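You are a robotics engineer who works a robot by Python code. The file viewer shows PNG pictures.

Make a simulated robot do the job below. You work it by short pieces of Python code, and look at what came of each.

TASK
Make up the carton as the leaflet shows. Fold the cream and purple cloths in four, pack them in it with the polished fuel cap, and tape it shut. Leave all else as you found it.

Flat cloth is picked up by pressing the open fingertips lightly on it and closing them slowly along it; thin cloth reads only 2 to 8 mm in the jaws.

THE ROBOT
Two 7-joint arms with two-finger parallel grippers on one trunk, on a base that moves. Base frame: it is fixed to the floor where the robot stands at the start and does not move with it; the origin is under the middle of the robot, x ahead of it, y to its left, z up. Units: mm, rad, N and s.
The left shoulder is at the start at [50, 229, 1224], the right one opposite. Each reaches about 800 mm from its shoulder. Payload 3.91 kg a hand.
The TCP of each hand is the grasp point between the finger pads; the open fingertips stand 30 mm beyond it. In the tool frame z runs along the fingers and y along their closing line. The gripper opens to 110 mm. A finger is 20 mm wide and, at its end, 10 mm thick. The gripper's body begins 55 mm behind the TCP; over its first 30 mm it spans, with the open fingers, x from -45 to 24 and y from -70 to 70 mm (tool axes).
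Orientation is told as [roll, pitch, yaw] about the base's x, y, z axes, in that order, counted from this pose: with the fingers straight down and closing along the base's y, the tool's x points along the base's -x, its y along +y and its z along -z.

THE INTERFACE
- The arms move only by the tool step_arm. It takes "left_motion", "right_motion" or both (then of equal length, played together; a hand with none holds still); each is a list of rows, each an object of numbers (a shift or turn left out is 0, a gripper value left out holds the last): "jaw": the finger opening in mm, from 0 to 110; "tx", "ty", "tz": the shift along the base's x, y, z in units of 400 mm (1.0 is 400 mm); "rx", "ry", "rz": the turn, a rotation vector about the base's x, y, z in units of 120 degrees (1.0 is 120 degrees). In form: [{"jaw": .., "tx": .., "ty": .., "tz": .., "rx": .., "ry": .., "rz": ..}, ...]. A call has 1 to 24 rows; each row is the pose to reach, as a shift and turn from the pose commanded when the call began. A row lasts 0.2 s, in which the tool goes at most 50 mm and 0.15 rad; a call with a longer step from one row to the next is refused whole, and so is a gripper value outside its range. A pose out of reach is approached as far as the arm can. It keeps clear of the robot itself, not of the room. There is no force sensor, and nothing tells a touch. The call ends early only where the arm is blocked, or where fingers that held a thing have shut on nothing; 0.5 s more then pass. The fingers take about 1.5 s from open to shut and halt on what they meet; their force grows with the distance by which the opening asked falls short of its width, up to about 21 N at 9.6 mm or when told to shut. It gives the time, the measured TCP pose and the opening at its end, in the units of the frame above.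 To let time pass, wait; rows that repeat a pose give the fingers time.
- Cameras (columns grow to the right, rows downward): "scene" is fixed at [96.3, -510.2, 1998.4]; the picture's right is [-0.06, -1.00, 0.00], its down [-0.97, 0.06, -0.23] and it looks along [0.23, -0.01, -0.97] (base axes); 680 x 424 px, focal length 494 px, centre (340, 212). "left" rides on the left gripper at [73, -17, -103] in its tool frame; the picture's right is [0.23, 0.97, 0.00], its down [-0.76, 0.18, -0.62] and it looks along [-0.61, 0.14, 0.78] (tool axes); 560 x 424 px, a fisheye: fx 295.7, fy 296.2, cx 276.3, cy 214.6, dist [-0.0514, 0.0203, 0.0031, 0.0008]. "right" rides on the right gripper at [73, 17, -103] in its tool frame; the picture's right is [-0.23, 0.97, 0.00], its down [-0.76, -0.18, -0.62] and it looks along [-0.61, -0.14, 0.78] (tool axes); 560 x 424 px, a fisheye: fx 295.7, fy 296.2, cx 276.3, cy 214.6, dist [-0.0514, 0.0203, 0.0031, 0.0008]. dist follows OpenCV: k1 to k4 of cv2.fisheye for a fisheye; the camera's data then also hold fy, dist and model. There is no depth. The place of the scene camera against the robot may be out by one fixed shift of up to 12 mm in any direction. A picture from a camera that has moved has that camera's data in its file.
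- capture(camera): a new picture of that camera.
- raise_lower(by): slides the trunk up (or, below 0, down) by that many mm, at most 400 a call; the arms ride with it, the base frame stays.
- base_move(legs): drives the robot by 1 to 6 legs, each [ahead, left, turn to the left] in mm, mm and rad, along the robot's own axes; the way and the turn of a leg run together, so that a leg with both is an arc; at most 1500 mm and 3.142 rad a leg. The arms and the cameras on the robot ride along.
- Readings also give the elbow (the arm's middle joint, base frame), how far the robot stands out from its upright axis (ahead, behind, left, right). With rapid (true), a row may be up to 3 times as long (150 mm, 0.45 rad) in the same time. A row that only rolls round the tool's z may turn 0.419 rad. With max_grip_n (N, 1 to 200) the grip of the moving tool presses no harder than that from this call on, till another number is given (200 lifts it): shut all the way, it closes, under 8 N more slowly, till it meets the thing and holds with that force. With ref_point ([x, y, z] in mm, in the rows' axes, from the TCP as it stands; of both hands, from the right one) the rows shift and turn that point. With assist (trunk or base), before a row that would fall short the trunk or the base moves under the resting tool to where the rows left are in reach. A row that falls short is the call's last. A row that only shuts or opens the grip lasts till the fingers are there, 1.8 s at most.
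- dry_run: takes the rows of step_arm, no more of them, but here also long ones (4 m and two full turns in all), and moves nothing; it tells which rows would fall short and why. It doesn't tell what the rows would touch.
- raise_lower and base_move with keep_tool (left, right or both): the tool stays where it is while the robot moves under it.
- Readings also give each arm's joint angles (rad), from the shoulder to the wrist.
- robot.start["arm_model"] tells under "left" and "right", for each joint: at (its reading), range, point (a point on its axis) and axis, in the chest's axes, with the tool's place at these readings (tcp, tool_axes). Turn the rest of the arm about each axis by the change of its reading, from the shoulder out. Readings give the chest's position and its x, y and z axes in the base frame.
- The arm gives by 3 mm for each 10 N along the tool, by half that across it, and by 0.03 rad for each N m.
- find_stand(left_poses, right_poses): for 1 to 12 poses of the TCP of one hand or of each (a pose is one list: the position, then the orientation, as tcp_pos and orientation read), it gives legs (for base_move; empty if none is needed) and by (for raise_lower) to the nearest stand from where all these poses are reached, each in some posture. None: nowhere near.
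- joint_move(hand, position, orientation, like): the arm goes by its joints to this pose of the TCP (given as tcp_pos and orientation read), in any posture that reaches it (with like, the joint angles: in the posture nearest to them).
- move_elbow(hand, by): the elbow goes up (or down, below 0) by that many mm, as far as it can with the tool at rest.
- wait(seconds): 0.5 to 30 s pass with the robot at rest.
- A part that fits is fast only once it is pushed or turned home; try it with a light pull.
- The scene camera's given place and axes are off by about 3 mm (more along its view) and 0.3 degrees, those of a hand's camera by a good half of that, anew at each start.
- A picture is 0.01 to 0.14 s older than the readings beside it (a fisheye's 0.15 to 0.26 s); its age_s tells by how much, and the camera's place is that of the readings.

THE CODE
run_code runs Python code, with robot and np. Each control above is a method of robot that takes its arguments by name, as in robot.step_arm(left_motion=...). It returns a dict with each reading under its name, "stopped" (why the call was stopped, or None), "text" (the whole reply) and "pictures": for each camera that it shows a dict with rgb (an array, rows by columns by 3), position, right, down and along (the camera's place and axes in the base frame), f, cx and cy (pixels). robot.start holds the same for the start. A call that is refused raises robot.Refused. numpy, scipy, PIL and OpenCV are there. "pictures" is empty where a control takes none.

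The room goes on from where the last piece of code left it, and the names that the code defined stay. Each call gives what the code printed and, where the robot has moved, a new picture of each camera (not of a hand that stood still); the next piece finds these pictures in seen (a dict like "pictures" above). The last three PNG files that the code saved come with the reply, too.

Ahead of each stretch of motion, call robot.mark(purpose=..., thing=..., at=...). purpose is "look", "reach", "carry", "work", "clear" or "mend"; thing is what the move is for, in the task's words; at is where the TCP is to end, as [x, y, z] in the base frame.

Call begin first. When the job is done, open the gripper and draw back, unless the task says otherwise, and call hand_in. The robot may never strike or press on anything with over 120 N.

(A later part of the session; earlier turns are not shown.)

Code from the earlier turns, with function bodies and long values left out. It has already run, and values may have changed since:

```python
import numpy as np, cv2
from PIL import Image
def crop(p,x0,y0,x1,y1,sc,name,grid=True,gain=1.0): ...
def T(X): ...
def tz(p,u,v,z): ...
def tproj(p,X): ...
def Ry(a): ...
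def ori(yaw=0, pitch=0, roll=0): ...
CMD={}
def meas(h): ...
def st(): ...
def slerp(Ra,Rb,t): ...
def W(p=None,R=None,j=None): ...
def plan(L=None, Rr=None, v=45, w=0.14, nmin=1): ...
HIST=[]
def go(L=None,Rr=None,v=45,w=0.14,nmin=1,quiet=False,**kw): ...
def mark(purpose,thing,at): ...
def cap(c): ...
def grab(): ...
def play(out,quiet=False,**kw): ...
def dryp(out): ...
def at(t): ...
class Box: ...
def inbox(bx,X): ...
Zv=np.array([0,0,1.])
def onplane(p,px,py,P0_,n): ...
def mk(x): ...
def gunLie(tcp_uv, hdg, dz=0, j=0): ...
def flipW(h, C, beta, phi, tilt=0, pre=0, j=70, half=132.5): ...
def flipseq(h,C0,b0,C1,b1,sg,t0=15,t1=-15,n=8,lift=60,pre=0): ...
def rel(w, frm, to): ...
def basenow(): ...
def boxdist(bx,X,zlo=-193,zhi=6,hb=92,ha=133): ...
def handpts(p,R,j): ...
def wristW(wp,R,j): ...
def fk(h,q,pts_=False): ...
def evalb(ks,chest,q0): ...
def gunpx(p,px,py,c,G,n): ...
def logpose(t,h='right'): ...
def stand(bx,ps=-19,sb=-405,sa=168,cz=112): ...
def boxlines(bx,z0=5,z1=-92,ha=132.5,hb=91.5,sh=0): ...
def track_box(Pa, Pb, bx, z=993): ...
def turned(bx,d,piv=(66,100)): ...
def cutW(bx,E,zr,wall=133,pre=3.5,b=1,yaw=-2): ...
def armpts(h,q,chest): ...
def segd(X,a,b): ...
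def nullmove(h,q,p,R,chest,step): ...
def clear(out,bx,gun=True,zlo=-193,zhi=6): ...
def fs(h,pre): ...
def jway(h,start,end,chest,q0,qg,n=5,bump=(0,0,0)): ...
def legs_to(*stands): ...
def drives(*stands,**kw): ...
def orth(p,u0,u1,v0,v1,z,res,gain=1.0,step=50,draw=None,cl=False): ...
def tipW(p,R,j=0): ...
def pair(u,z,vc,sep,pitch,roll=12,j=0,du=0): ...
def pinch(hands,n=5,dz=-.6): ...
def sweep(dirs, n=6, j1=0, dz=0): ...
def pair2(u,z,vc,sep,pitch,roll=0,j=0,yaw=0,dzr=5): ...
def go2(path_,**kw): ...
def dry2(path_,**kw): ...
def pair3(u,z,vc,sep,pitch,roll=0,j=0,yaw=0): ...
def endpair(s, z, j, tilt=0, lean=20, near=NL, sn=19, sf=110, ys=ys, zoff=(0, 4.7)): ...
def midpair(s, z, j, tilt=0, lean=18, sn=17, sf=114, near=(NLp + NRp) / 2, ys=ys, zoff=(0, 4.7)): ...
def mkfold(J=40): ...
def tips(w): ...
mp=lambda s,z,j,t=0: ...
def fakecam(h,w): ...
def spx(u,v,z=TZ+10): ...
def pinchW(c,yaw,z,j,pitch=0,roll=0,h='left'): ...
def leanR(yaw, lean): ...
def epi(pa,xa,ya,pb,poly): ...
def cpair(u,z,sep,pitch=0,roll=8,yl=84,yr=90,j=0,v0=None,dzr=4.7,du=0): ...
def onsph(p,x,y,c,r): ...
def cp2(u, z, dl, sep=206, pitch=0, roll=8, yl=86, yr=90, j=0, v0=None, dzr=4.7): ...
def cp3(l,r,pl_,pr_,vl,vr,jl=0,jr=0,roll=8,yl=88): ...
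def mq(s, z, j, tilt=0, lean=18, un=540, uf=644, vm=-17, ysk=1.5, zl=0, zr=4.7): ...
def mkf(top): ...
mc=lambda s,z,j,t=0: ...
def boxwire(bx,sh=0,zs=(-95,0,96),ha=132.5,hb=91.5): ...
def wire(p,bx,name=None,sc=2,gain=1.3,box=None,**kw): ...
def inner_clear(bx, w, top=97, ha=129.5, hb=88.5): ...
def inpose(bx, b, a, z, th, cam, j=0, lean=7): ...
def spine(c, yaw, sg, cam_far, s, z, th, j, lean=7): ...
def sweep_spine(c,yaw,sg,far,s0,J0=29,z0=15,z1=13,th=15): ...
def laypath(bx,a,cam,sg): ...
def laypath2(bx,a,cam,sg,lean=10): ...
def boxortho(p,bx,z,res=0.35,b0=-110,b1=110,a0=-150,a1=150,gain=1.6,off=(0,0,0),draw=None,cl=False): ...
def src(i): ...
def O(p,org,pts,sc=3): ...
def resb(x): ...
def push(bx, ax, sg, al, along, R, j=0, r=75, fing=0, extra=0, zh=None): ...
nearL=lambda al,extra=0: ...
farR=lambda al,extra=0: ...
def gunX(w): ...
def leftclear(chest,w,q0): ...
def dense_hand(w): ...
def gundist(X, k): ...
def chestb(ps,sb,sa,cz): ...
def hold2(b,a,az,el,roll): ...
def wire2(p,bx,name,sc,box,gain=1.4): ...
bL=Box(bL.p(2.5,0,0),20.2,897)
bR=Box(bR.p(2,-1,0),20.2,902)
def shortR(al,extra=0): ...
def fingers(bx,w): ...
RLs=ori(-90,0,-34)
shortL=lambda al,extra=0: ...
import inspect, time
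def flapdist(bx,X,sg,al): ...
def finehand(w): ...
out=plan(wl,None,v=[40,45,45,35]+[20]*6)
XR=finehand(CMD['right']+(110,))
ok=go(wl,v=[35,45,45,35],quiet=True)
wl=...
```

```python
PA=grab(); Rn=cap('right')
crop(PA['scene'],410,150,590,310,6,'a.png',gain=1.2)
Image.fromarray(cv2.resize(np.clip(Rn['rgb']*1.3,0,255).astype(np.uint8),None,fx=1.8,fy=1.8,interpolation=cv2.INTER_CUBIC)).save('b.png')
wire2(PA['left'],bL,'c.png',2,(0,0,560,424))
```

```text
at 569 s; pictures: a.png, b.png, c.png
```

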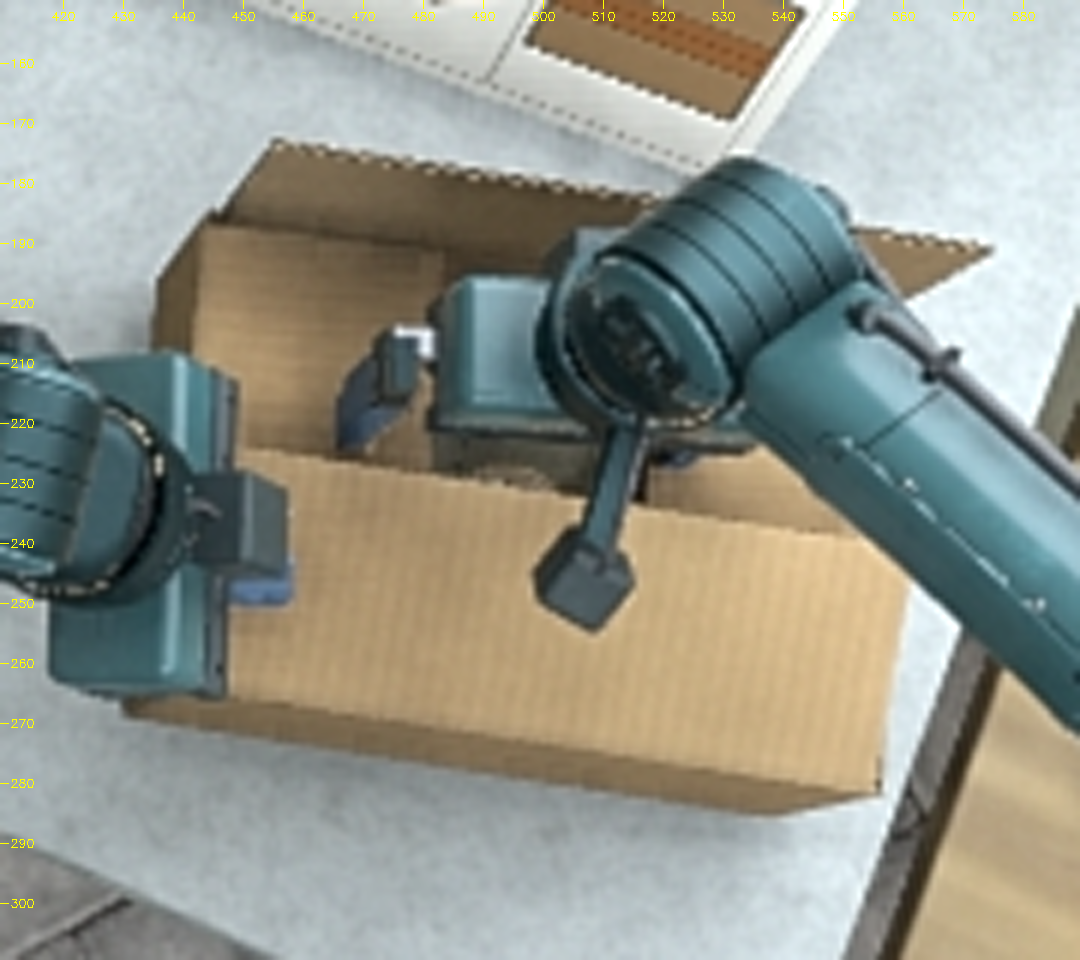

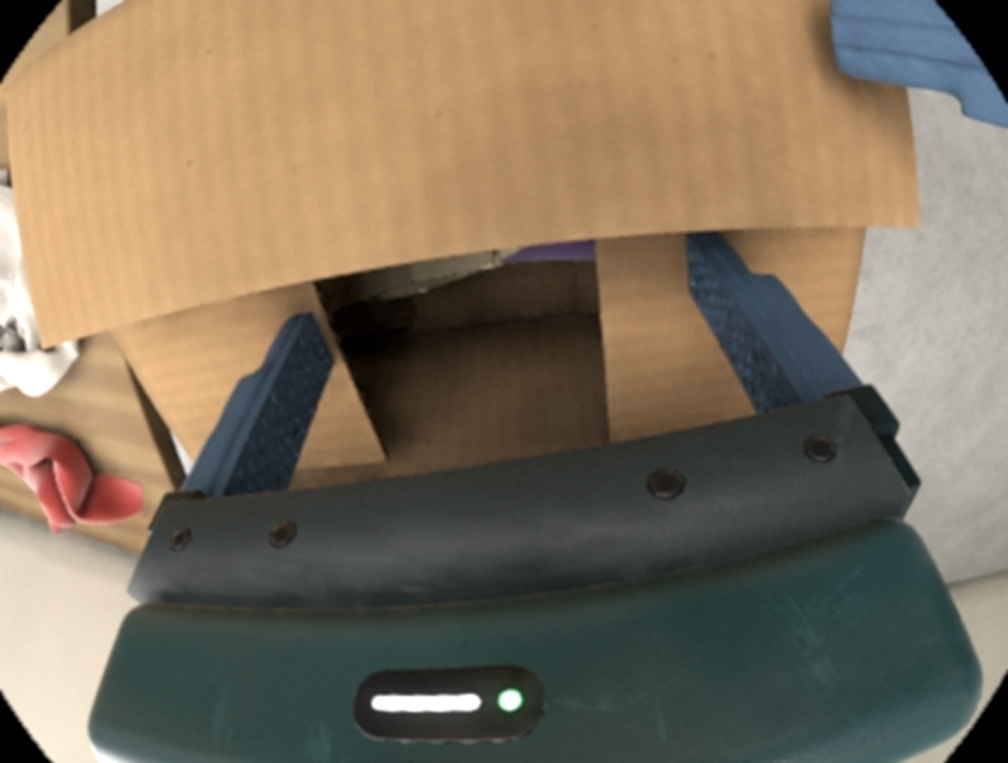

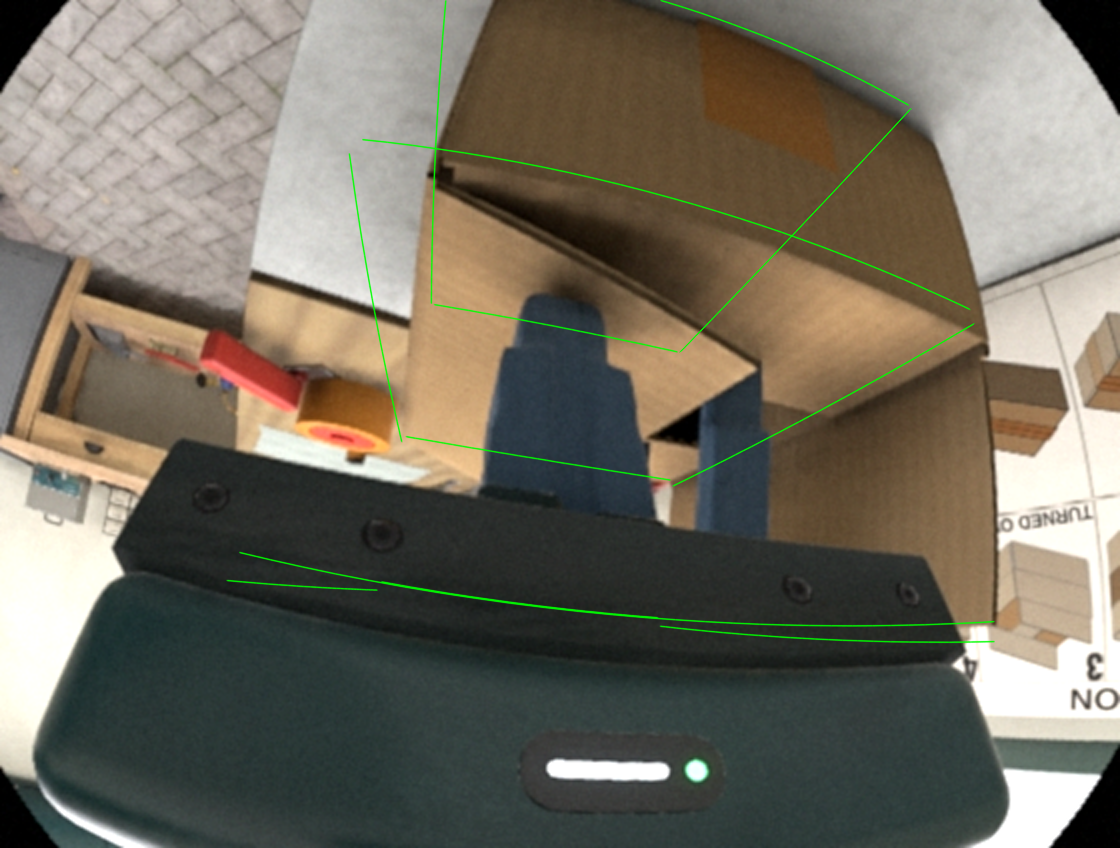

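```python
S_=PA['scene']; S0=HIST[-2]['scene'] if 'scene' in HIST[-2] else None
Z=997
for q in [(455.5,173),(575,190.5)]: print('far top',tz(S_,*q,Z).round(1))
for q in [(444,184),(571,192)]: print('far top before',tz(S_,*q,Z).round(1))
for q in [(444.5,185),(556,281),(430,266)]: print('hinge',tz(S_,*q,902).round(1))
Lp=PA['left']
from scipy.optimize import least_squares
obsL=[((-91,131,6),(216,88)),((91,131,6),(493,175)),((-90,132,-97),(247,0)),((90,132,-97),(468,71)),((90,131,98),(498,312))]
def resb(x):
    b_=Box(x[:2],x[2],x[3]); return np.concatenate([tproj(Lp,b_.p(*X))-q for X,q in obsL[:2]+obsL[3:]]+[[(x[2]-15.7)*3]])
s=least_squares(resb,[665,-638,16,897]); print(s.x.round(1),resb(s.x).round(1))
bL2=Box(s.x[:2],s.x[2],s.x[3]); wire2(Lp,bL2,'a.png',2,(0,0,560,424))
bR2=Box(bL2.c[:2]+(bR.c-bL.c)[:2],s.x[2],902); wire2(Rn,bR2,'b.png',2,(0,0,560,424))
print(fingers(bR2,meas('right')+(110,)),fingers(bL2,meas('left')+(0,)))
```

```text
far top [ 719.9 -490.6  997. ]
far top [ 790.1 -733.   997. ]
far top before [ 687.1 -477.7  997. ]
far top before [ 783.5 -726.5  997. ]
hinge [ 719.4 -486.7  902. ]
hinge [ 618.8 -793.4  902. ]
hinge [ 532.1 -528.3  902. ]
[ 669.2 -639.    16.9  894.6] [ 2.1 -2.3 -1.1  2.3 -4.6 -1.4  1.   2.8  3.7]
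[array([ 24., -48.,   3.]), array([17., 71.,  4.])] [array([-59., 102.,  26.]), array([-49., 103.,  26.])]
at 569 s; pictures: a.png, b.png
```

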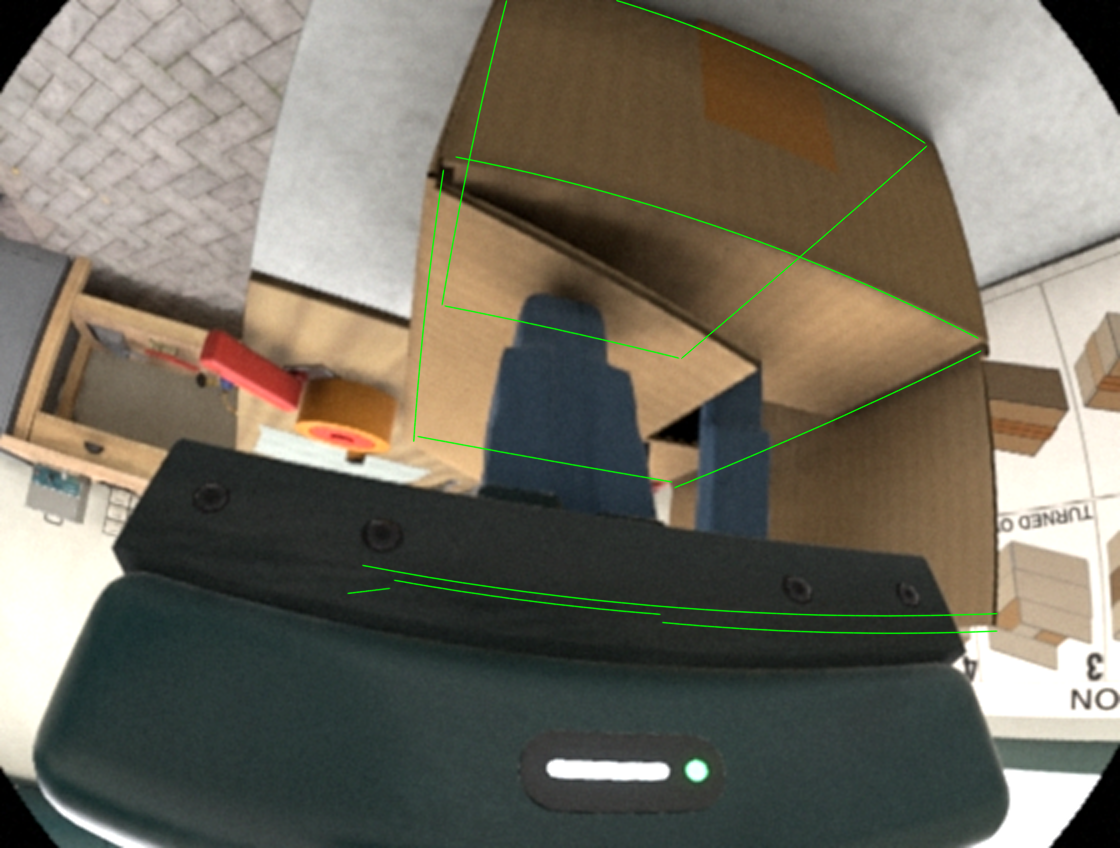

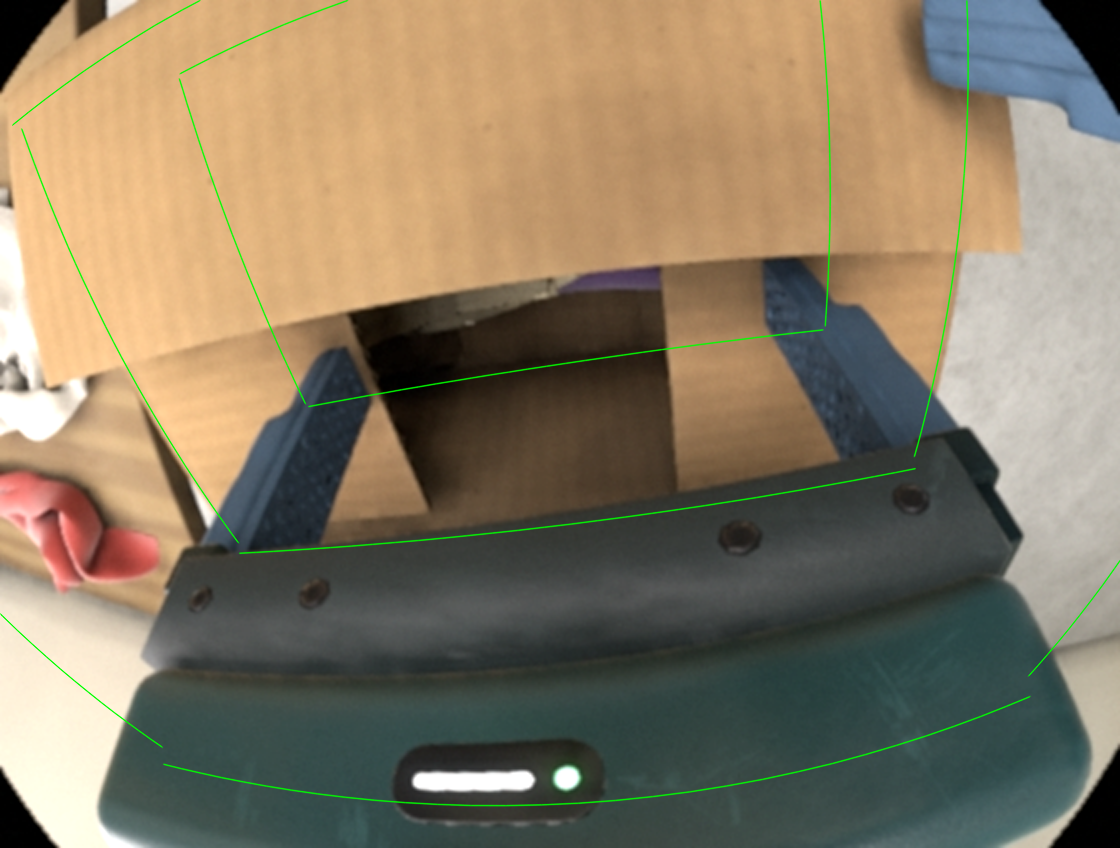

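```python
bL=Box((669.2,-639),16.2,897); bR=Box((666.6,-640.6),16.2,902)
pl_,Rl_=meas('left'); pr_,Rr_=CMD['right']
RRf=ori(0,5,0)
farR=lambda al,extra=0,r=None: push(bR,'b',1,al,6,RRf,110,r=(74-10*min(al,90)/90) if r is None else r,fing=0,extra=extra)
wr=[W(pr_+bR.R@[9,0,7],Rr_,110),bR.tip(42,9,65,ori(0,1,0),110),bR.tip(64,7,114,ori(0,3,0),110),bR.tip(100,6,122,RRf,110),bR.tip(119,6,102,RRf,110),farR(0,12)]
wl=[W(pl_+[0,0,-0.5],None,0),bL.tip(-52,102,18,RLs,0),bL.tip(-51,102,13,RLs,0),None,None,None]
out=plan(wl,wr,v=[12,30,35,40,35,30])
for w,w2 in zip(out['right'],out['left']):
    X=finehand(w); print(inbox(bR,w[0]+30*w[1][:,2]).round(),round(flapdist(bR,X,1,0)),round(np.linalg.norm(X[:,None]-finehand(w2)[None],axis=-1).min()),round(X[:,0].max()))
XL=finehand(wl[2]); print([round(flapdist(bL,XL,1,a)) for a in range(0,91,10)])
print([round(np.linalg.norm(finehand(farR(a))[:,None]-XL[None],axis=-1).min()) for a in range(0,91,15)])
t=dryp(out)
if 'every row' in t:
    mark('reach','carton long flap',wr[-1][0]); play(out); print(fingers(bL,meas('left')+(0,)))
```

```text
[29. 12.  8.] 10 37 767
[35. 10. 37.] 25 37 773
[42.  9. 65.] 37 39 779
[53.  8. 89.] 26 45 787
[ 64.   7. 114.] 22 51 796
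[100.   6. 122.] 23 81 827
[119.   6. 102.] 18 96 845
[113.   6.  78.] 10 84 840
[70, 53, 38, 25, 19, 25, 36, 41, 36, 35]
[78, 63, 49, 42, 41, 36, 37]
every row is in reach
left p [ 586.8 -539.3  939.2] err [-0.3 -0.1  4.3] rerr [-0.3 -0.3  0. ] z [ 0.16 -0.54 -0.83] x [-0.23  0.79 -0.56] w 0.0 q [ 1.12  0.6  -1.43  1.98  1.14 -1.01  0.08] elb [ 474. -148. 1092.]
right p [ 770.9 -603.8 1010.1] err [-0.5  0.1  0.2] rerr [ 0.2  0.1 -0.2] z [ 0.08  0.03 -1.  ] x [-0.96 -0.27 -0.09] w 110.0 q [ 1.69  0.2  -1.82  1.04  1.74 -1.36  0.53] elb [ 535. -809. 1235.]
base [ 178. -535.] -0.005 chest [ 180. -535. 1204.] out [630.0, 300.0, 450.0, 340.0] t 571.5 stopped None
[array([-56., 102.,  17.]), array([-46., 102.,  17.])]
at 571 s; pictures: scene, right, left
```

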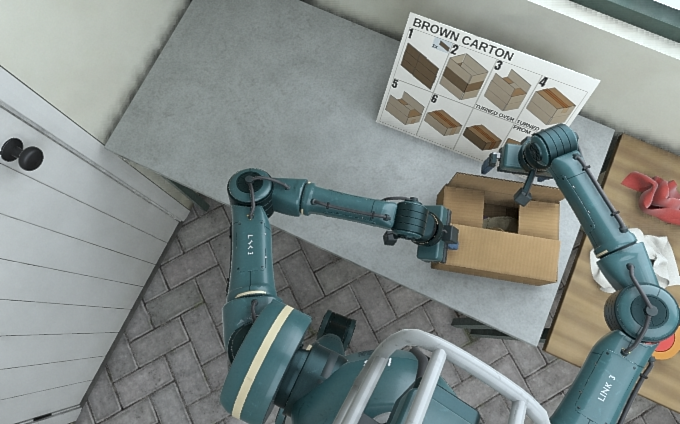

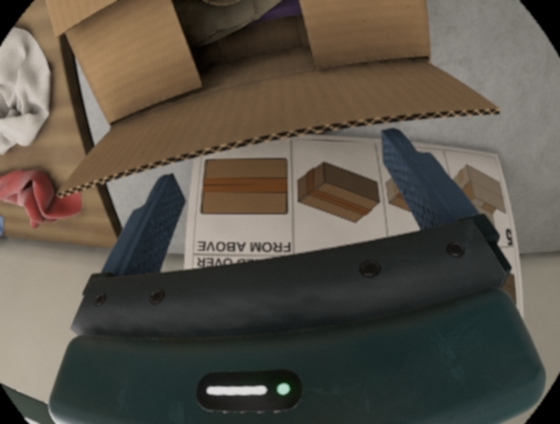

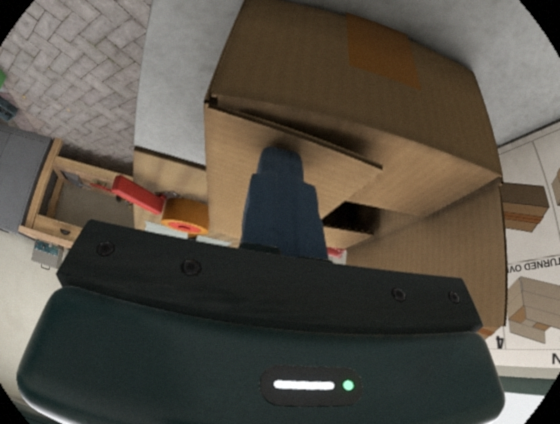

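```python
PB=grab()
def wire3(p,bx,name,sc,box,an=90,af=0,asL=90,asR=90,gain=1.4):
    x0,y0,x1,y1=box; im=cv2.resize(np.clip(p['rgb'][y0:y1,x0:x1]*gain,0,255).astype(np.uint8),None,fx=sc,fy=sc,interpolation=cv2.INTER_CUBIC); L=[]
    for sg,al in((-1,an),(1,af)):
        t=np.radians(al); e=(sg*(90-91*np.sin(t)),6+91*np.cos(t))
        c=[bx.p(sg*91,-131,6),bx.p(sg*91,131,6),bx.p(e[0],131,e[1]),bx.p(e[0],-131,e[1])]; L+=[[c[i],c[(i+1)%4]] for i in range(4)]
    for sg,al in((1,asL),(-1,asR)):
        t=np.radians(al); e=(sg*(131-91*np.sin(t)),2+91*np.cos(t))
        c=[bx.p(-88,sg*131,2),bx.p(88,sg*131,2),bx.p(88,*e),bx.p(-88,*e)]; L+=[[c[i],c[(i+1)%4]] for i in range(4)]
        L+=[[bx.p(-91,sg*132,-97),bx.p(91,sg*132,-97)]]
    for l in L:
        l=np.linspace(l[0],l[1],30); ok=(l-T(p['position']))@T(p['along'])>5; q=((tproj(p,l)-[x0,y0]+.5)*sc*8).astype(np.int32)
        for i in range(len(q)-1):
            if ok[i] and ok[i+1]: cv2.line(im,tuple(q[i]),tuple(q[i+1]),(0,255,0),1,cv2.LINE_AA,3)
    if name: Image.fromarray(im).save(name)
    return im
wire3(PB['left'],bL,'a.png',3,(180,0,540,300),an=86)
wire3(PB['right'],bR,'b.png',2,(0,0,560,300),an=86)
crop(PB['scene'],410,150,590,310,6,'c.png',gain=1.2)
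```

```text
at 571 s; pictures: a.png, b.png, c.png
```

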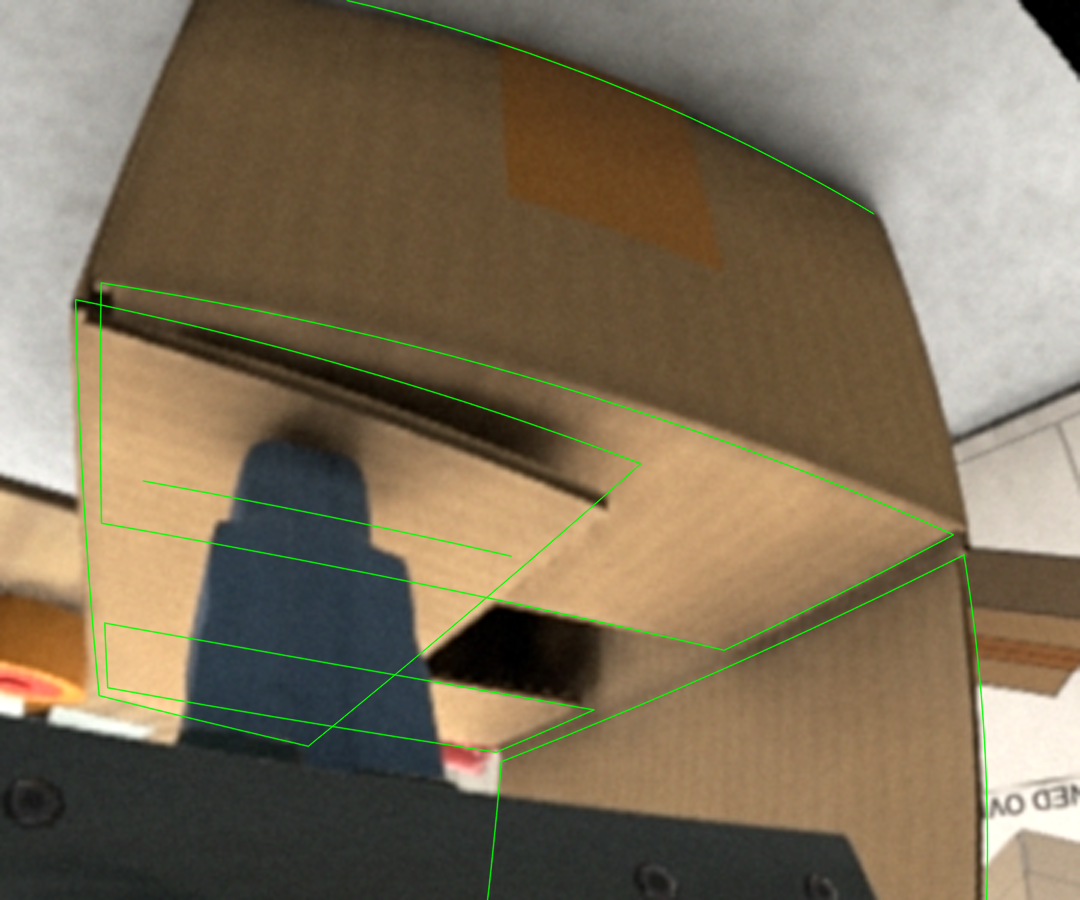

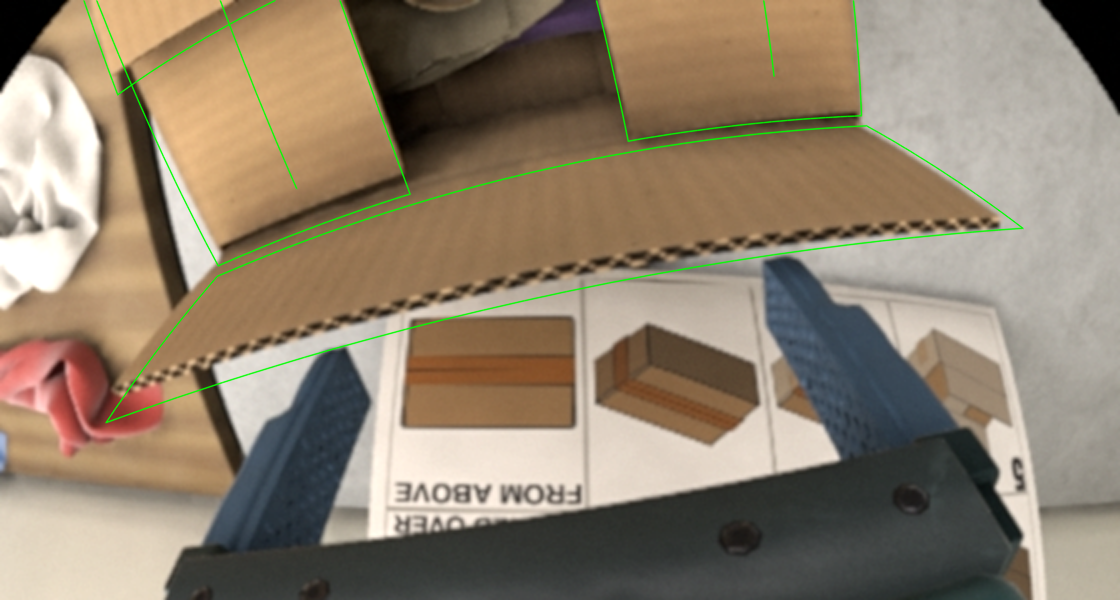

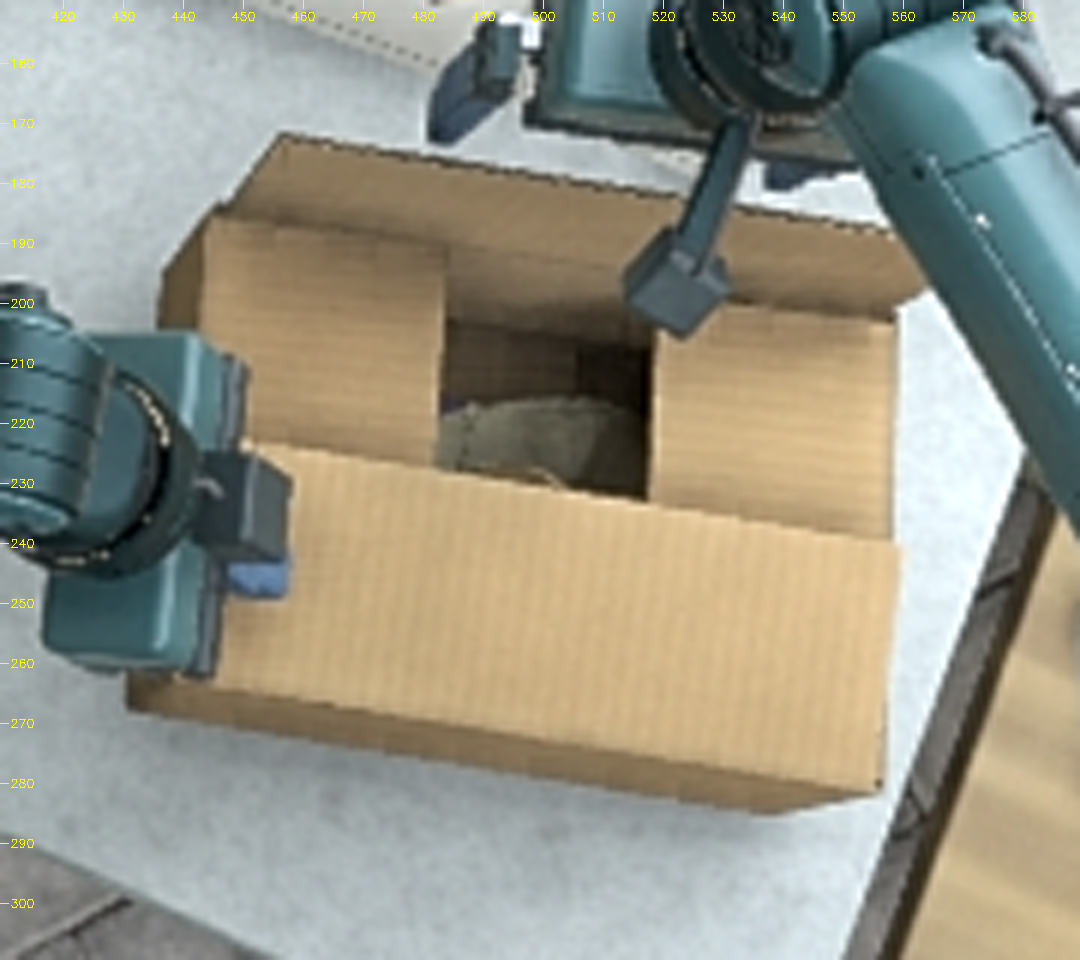

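```python
bR=Box((665.5,-641),15.7,902); bL=Box((668.7,-639.3),15.7,897)
wr=[farR(a) for a in (8,22,36,50,62,72)]
mark('work','carton long flap',wr[-1][0])
go(Rr=wr,v=22)
print(fingers(bR,meas('right')+(110,)),fingers(bL,meas('left')+(0,)))
Lp=cap('left'); wire3(Lp,bL,'a.png',3,(180,0,540,300),an=83,af=72)
```

```text
left p [ 585.8 -540.9  938.6] err [-1.3 -1.8  3.7] rerr [-0.6 -0.1 -0.2] z [ 0.16 -0.55 -0.82] x [-0.23  0.79 -0.57] w 0.0 q [ 1.12  0.6  -1.43  1.98  1.15 -1.01  0.08] elb [ 474. -148. 1090.]
right p [ 690.  -628.4  964.8] err [ 0.8 -0.2  3.4] rerr [ 0.8 -0.4 -0.5] z [ 0.09  0.04 -1.  ] x [-0.96 -0.26 -0.1 ] w 110.0 q [ 1.7   0.44 -1.91  1.54  1.64 -1.22  0.82] elb [ 516. -878. 1234.]
base [ 178. -535.] -0.005 chest [ 179. -535. 1203.] out [550.0, 300.0, 450.0, 410.0] t 573.2 stopped None
[array([ 29., -54.,  32.]), array([30., 66., 34.])] [array([-58., 100.,  17.]), array([-48., 100.,  17.])]
at 573 s; pictures: scene, right, a.png
```

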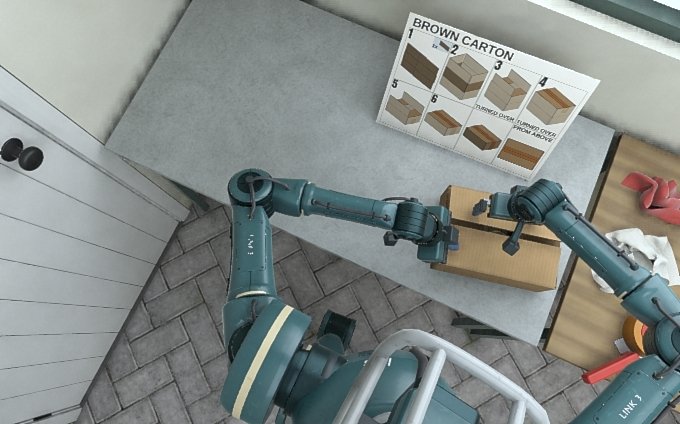

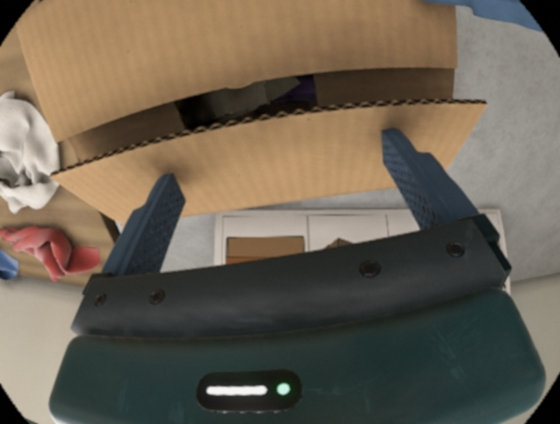

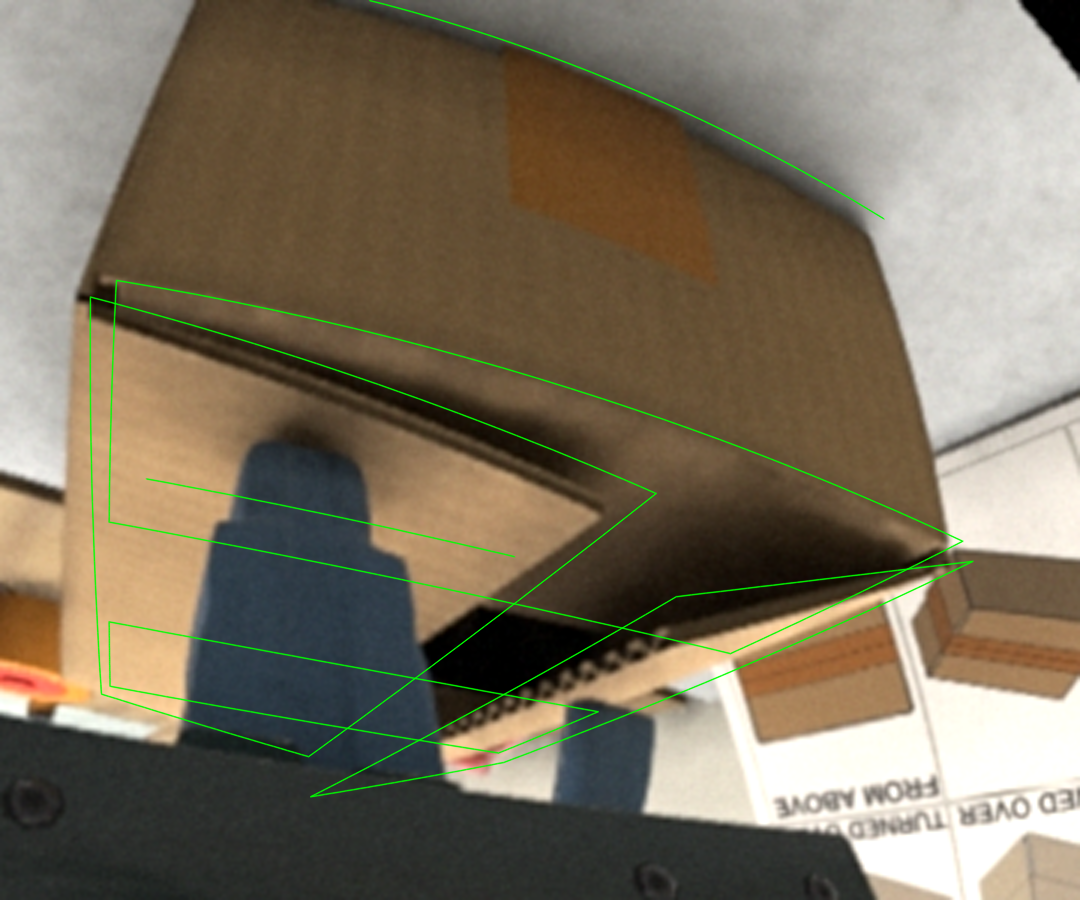

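```python
PC=grab(); PC['left']=Lp
def edge(sg,al,a,Lf=89,hz=7): 
    t=np.radians(al); return (sg*(90-Lf*np.sin(t)),a,hz+Lf*np.cos(t))
def resb(x):
    b_=Box(x[:2],x[2],897); r_=Box(x[:2]+np.array([-3,-1.6]),x[2],902); an,af=x[3:5]; Lf=x[5]; ha=x[6]; hz=x[7]
    o=[tproj(Lp,b_.p(-92,131,hz))-(206,99.3),tproj(Lp,b_.p(92,131,hz))-(496,186.7),tproj(Lp,b_.p(92,132,-97))-(470,77.3),
       tproj(Lp,b_.p(*edge(-1,an,ha,Lf,hz)))-(381,170.7),tproj(Lp,b_.p(*edge(1,af,ha,Lf,hz)))-(400,210.7)]
    R_=PC['right']
    o+=[tproj(R_,r_.p(*edge(1,af,-ha,Lf,hz)))-(52,174),tproj(R_,r_.p(*edge(1,af,ha,Lf,hz)))-(487,101),tproj(R_,r_.p(*edge(-1,an,-ha,Lf,hz)))-(55,141),tproj(R_,r_.p(*edge(-1,an,ha,Lf,hz)))-(457,67)]
    return np.concatenate(o)
s=least_squares(resb,[660,-638,18,83,72,89,130,7]); print(s.x.round(1),resb(s.x).round(1))
crop(PC['scene'],410,150,590,310,6,'c.png',gain=1.2)
b_=Box(s.x[:2],s.x[2],897); r_=Box(s.x[:2]+np.array([-3,-1.6]),s.x[2],902)
print(fingers(r_,meas('right')+(110,)),fingers(b_,meas('left')+(0,)))
for q in [(446,186),(556,289),(430,263)]: print('hinge',tz(PC['scene'],*q,902).round(1),inbox(r_,tz(PC['scene'],*q,902)-[8,-1,-5]).round(1))
```

```text
[ 659.6 -644.3   11.6   83.9   69.8   87.1  124.4    7.2] [-0.7 -4.7 -1.7  6.1 -2.4  1.1 -0.7 -2.9 -0.7  1.4 -1.2  1.7 -5.8 -0.2  3.1  1.8  6.1  0.8]
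[array([ 43., -49.,  32.]), array([35., 71., 34.])] [array([-55.,  99.,  17.]), array([-45., 100.,  17.])]
hinge [ 718.7 -490.8  902. ] [ 84.5 142.    5. ]
hinge [ 602.2 -799.3  902. ] [ -91.8 -136.6    5. ]
hinge [ 538.3 -525.8  902. ] [-99.2 144.1   5. ]
at 573 s; pictures: c.png
```

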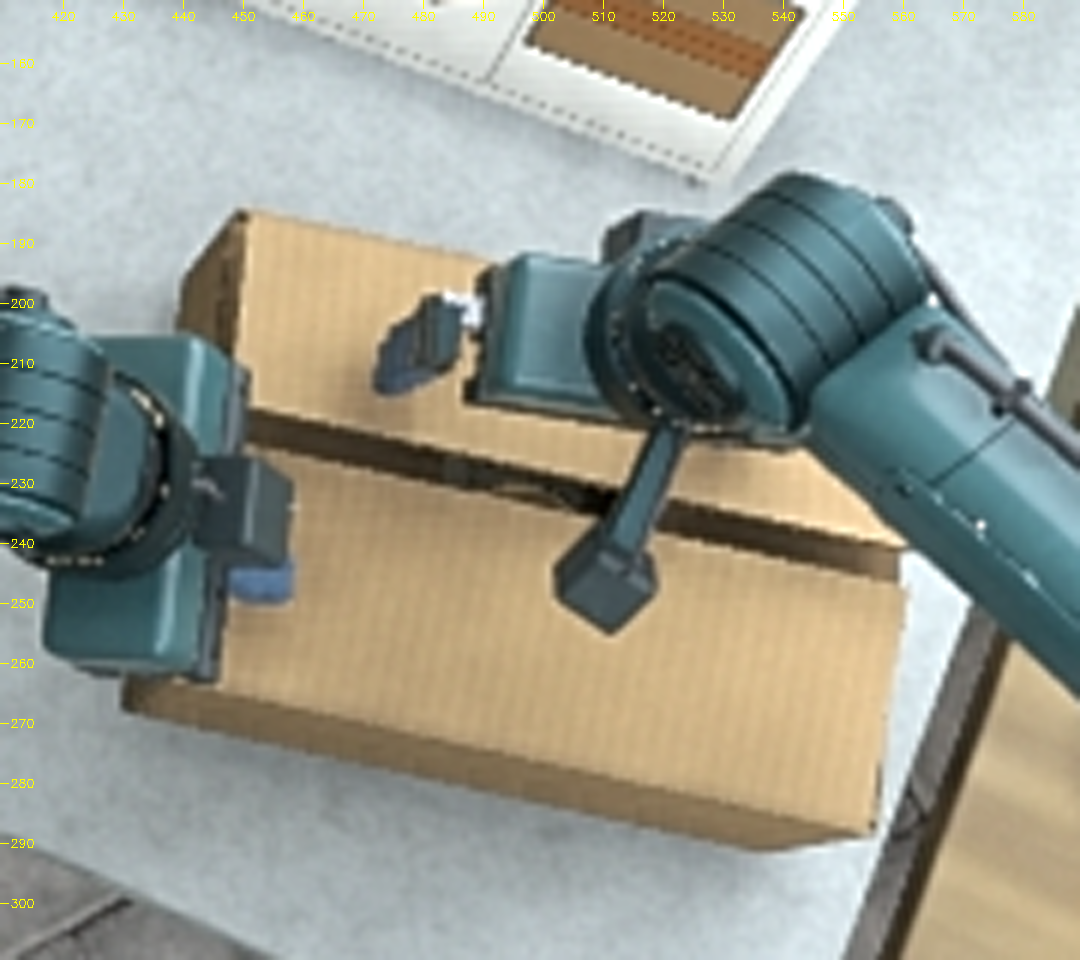

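```python
bR=Box((655.5,-645.3),12.3,902); bL=Box((659,-644),12.3,897)
pl_,Rl_=CMD['left']; pr_,Rr_=CMD['right']
tR=inbox(bR,pr_+30*Rr_[:,2]); print(tR)
pm,_=meas('left')
wl=[W([pm[0],pm[1],pl_[2]-3.5],None,0),None]
wr=[W(bR.p(tR[0]-3,tR[1],18)-30*Rr_[:,2],Rr_,110),W(bR.p(tR[0]-5,tR[1],4)-30*Rr_[:,2],Rr_,110)]
mark('work','carton long flap',wr[-1][0])
go(wl,wr,v=8)
print(fingers(bR,meas('right')+(110,)),fingers(bL,meas('left')+(0,)))
```

```text
[39.181  9.774 29.538]
left p [ 586.1 -541.   935.5] err [ 0.4 -0.   4.1] rerr [-0.3 -0.2 -0. ] z [ 0.16 -0.54 -0.83] x [-0.23  0.79 -0.56] w 0.0 q [ 1.12  0.6  -1.43  1.98  1.13 -1.01  0.08] elb [ 473. -149. 1089.]
right p [ 685.2 -629.2  939.6] err [ 0.9 -0.   3.7] rerr [ 0.5 -0.4 -0.3] z [ 0.09  0.03 -1.  ] x [-0.96 -0.26 -0.1 ] w 110.0 q [ 1.67  0.43 -1.96  1.55  1.61 -1.16  0.84] elb [ 517. -876. 1226.]
base [ 178. -535.] -0.005 chest [ 180. -535. 1204.] out [550.0, 300.0, 450.0, 410.0] t 574.5 stopped None
[array([ 39., -50.,   7.]), array([32., 70.,  8.])] [array([-53.,  99.,  14.]), array([-43., 100.,  14.])]
at 574 s; pictures: scene, right, left
```

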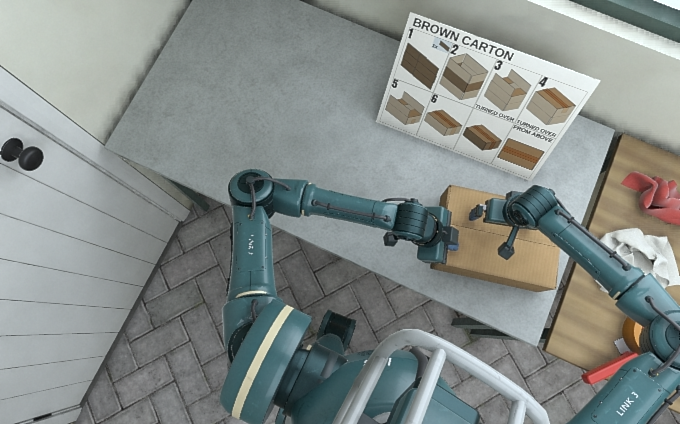

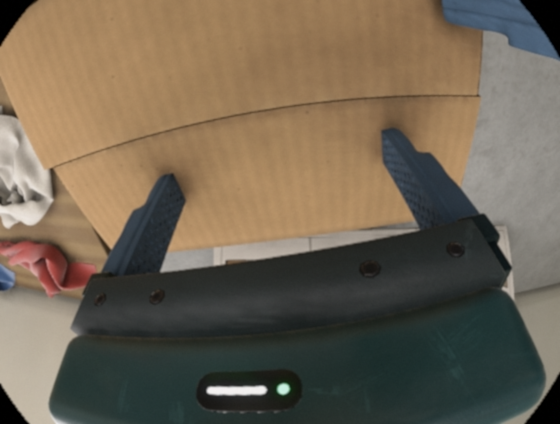

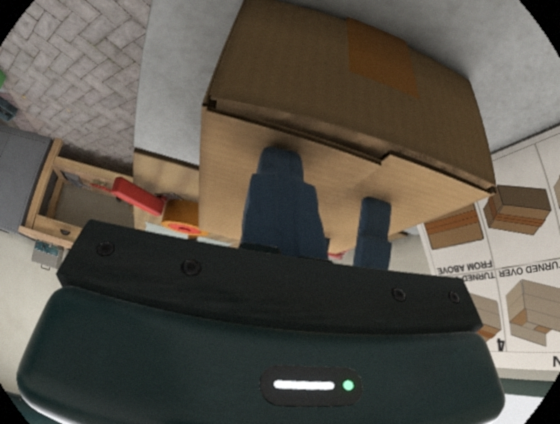

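```python
PD=grab()
crop(PD['left'],190,60,510,260,3.5.__int__(),'a.png',gain=1.4)
R_=PD['right']
pts=[(50,168.5),(160,133.5),(280,108.5),(400,96.5),(479,96)]
for z in (6,9):
    print('seam',z,[inbox(bR,onplane(R_,*q,bR.p(0,0,z),Zv)).round(1) for q in pts])
print('far hinge',[inbox(bR,onplane(R_,*q,bR.p(0,0,6),Zv)).round(1) for q in [(170,251),(250,244),(410,227)]])
Lp=PD['left']
print('left cam',[inbox(bL,onplane(Lp,*q,bL.p(0,130,0),bL.R[:,1])).round(1) for q in [(203,107),(383,165),(390,153),(495,193),(208,99)]])
Image.fromarray(boxortho(R_,bR,7,res=0.35,gain=1.3)).save('b.png')
crop(PD['scene'],410,150,590,310,6,'c.png',gain=1.2)
```

```text
seam 6 [array([   0.8, -130. ,    6. ]), array([  2.5, -43.7,   6. ]), array([ 3.4, 17. ,  6. ]), array([ 4. , 75.6,  6. ]), array([  4.6, 125.6,   6. ])]
seam 9 [array([  -0.4, -126.4,    9. ]), array([  1.2, -42.2,   9. ]), array([ 2.1, 17.1,  9. ]), array([ 2.7, 74.3,  9. ]), array([  3.3, 123.1,   9. ])]
far hinge [array([ 89.3, -76.3,   6. ]), array([ 92.2, -18.1,   6. ]), array([99.5, 91.8,  6. ])]
left cam [array([-88.9, 130. ,   9.4]), array([ -3.2, 130. ,  15.1]), array([  1.4, 130. ,   6.9]), array([ 95.5, 130. ,   4.4]), array([-87.9, 130. ,   4.6])]
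at 574 s; pictures: a.png, b.png, c.png
```

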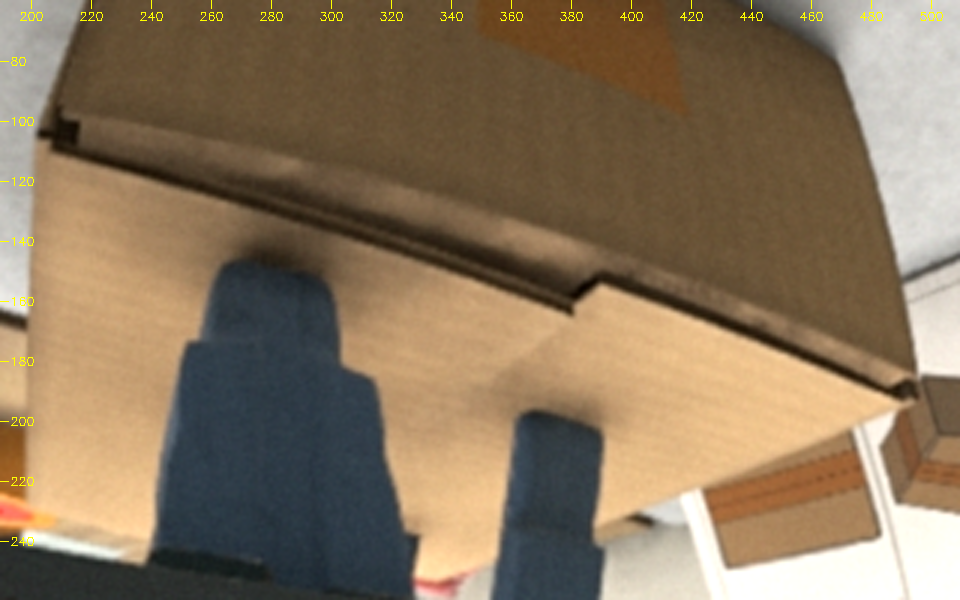

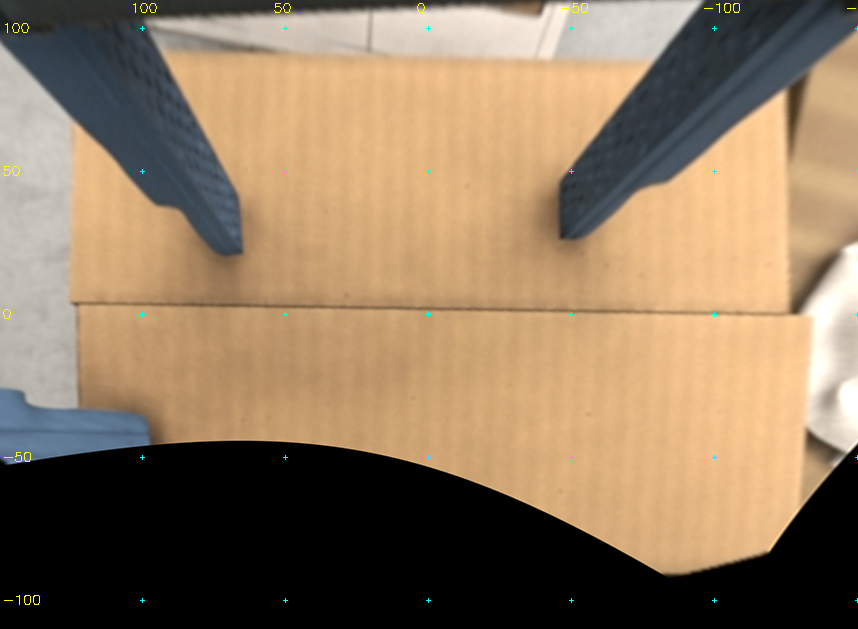

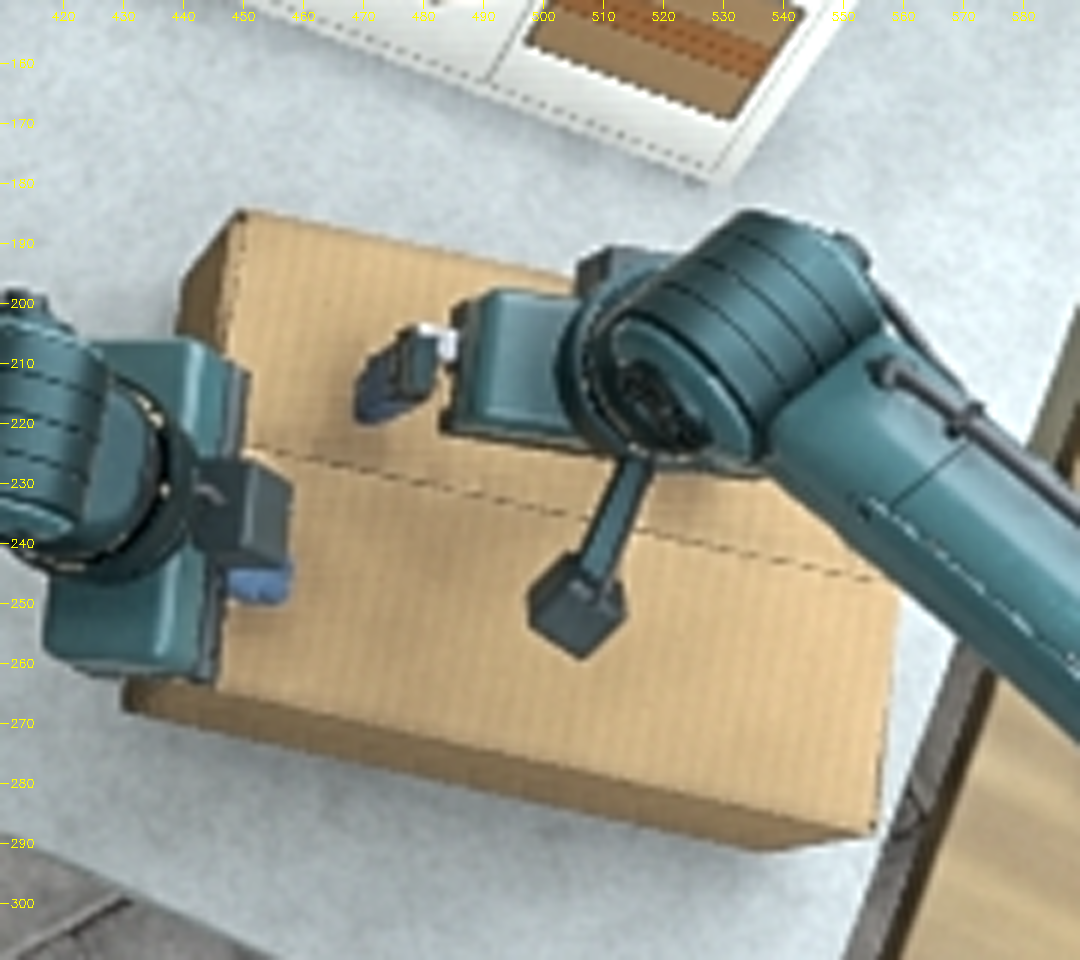

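```python
bR=Box(bR.p(2.5,-1.5,0),11.5,902); bL=Box(bL.p(0.8,-1.5,0),11.5,897)
pl_,Rl_=CMD['left']; n0=inbox(bL,pl_+Rl_@[0,-5,30]); print(n0)
Rb0=bL.R.T@Rl_
def span(t,j,tilt,z):
    R=Ry(-tilt)@slerp(Rb0,RLs,t); n=np.array([n0[0]+(-43-n0[0])*t,n0[1]+(100-n0[1])*t,z]); c=n+R[:,1]*(j/2+5)
    return bL.tip(c[0],c[1],c[2],R,j)
wl=[span(.1,12,3,n0[2]),span(.25,23,5,n0[2]),span(.4,34,5,n0[2]),span(.55,45,5,n0[2]),span(.7,56,4,n0[2]),span(.85,66,3,n0[2]-1),span(1,76,1.5,7),span(1,76,0,5)]
pr_,Rr_=CMD['right']; wr=[W(pr_+[0,0,-1.5],None,110)]+[None]*7
XR=finehand((pr_,Rr_,110)); print([round(np.linalg.norm(finehand(w)[:,None]-XR[None],axis=-1).min()) for w in wl])
out=plan(wl,wr); t=dryp(out)
if 'every row' in t:
    mark('work','carton long flaps',wl[-1][0]); play(out)
    print(fingers(bR,meas('right')+(110,)),fingers(bL,meas('left')+(76,)))
```

```text
[-55.625  99.94    9.5  ]
[35, 33, 24, 19, 18, 16, 14, 13]
every row is in reach
left p [ 635.9 -530.7  933. ] err [-0.9  0.1  6.1] rerr [-0.5 -0.1  0.1] z [ 0.11 -0.55 -0.82] x [-0.17  0.81 -0.57] w 76.4 q [ 1.15  0.57 -1.41  1.76  1.35 -0.98 -0.24] elb [ 482. -156. 1096.]
right p [ 685.2 -629.1  939.1] err [0.9 0.  4.7] rerr [ 0.4 -0.4 -0.3] z [ 0.09  0.03 -1.  ] x [-0.96 -0.26 -0.1 ] w 109.8 q [ 1.67  0.42 -1.96  1.55  1.61 -1.16  0.84] elb [ 517. -876. 1225.]
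base [ 178. -535.] -0.005 chest [ 179. -535. 1204.] out [550.0, 300.0, 440.0, 410.0] t 576.3 stopped None
[array([ 37., -48.,   7.]), array([29., 72.,  8.])] [array([-44., 100.,  11.]), array([ 42., 100.,  11.])]
at 576 s; pictures: scene, left
```

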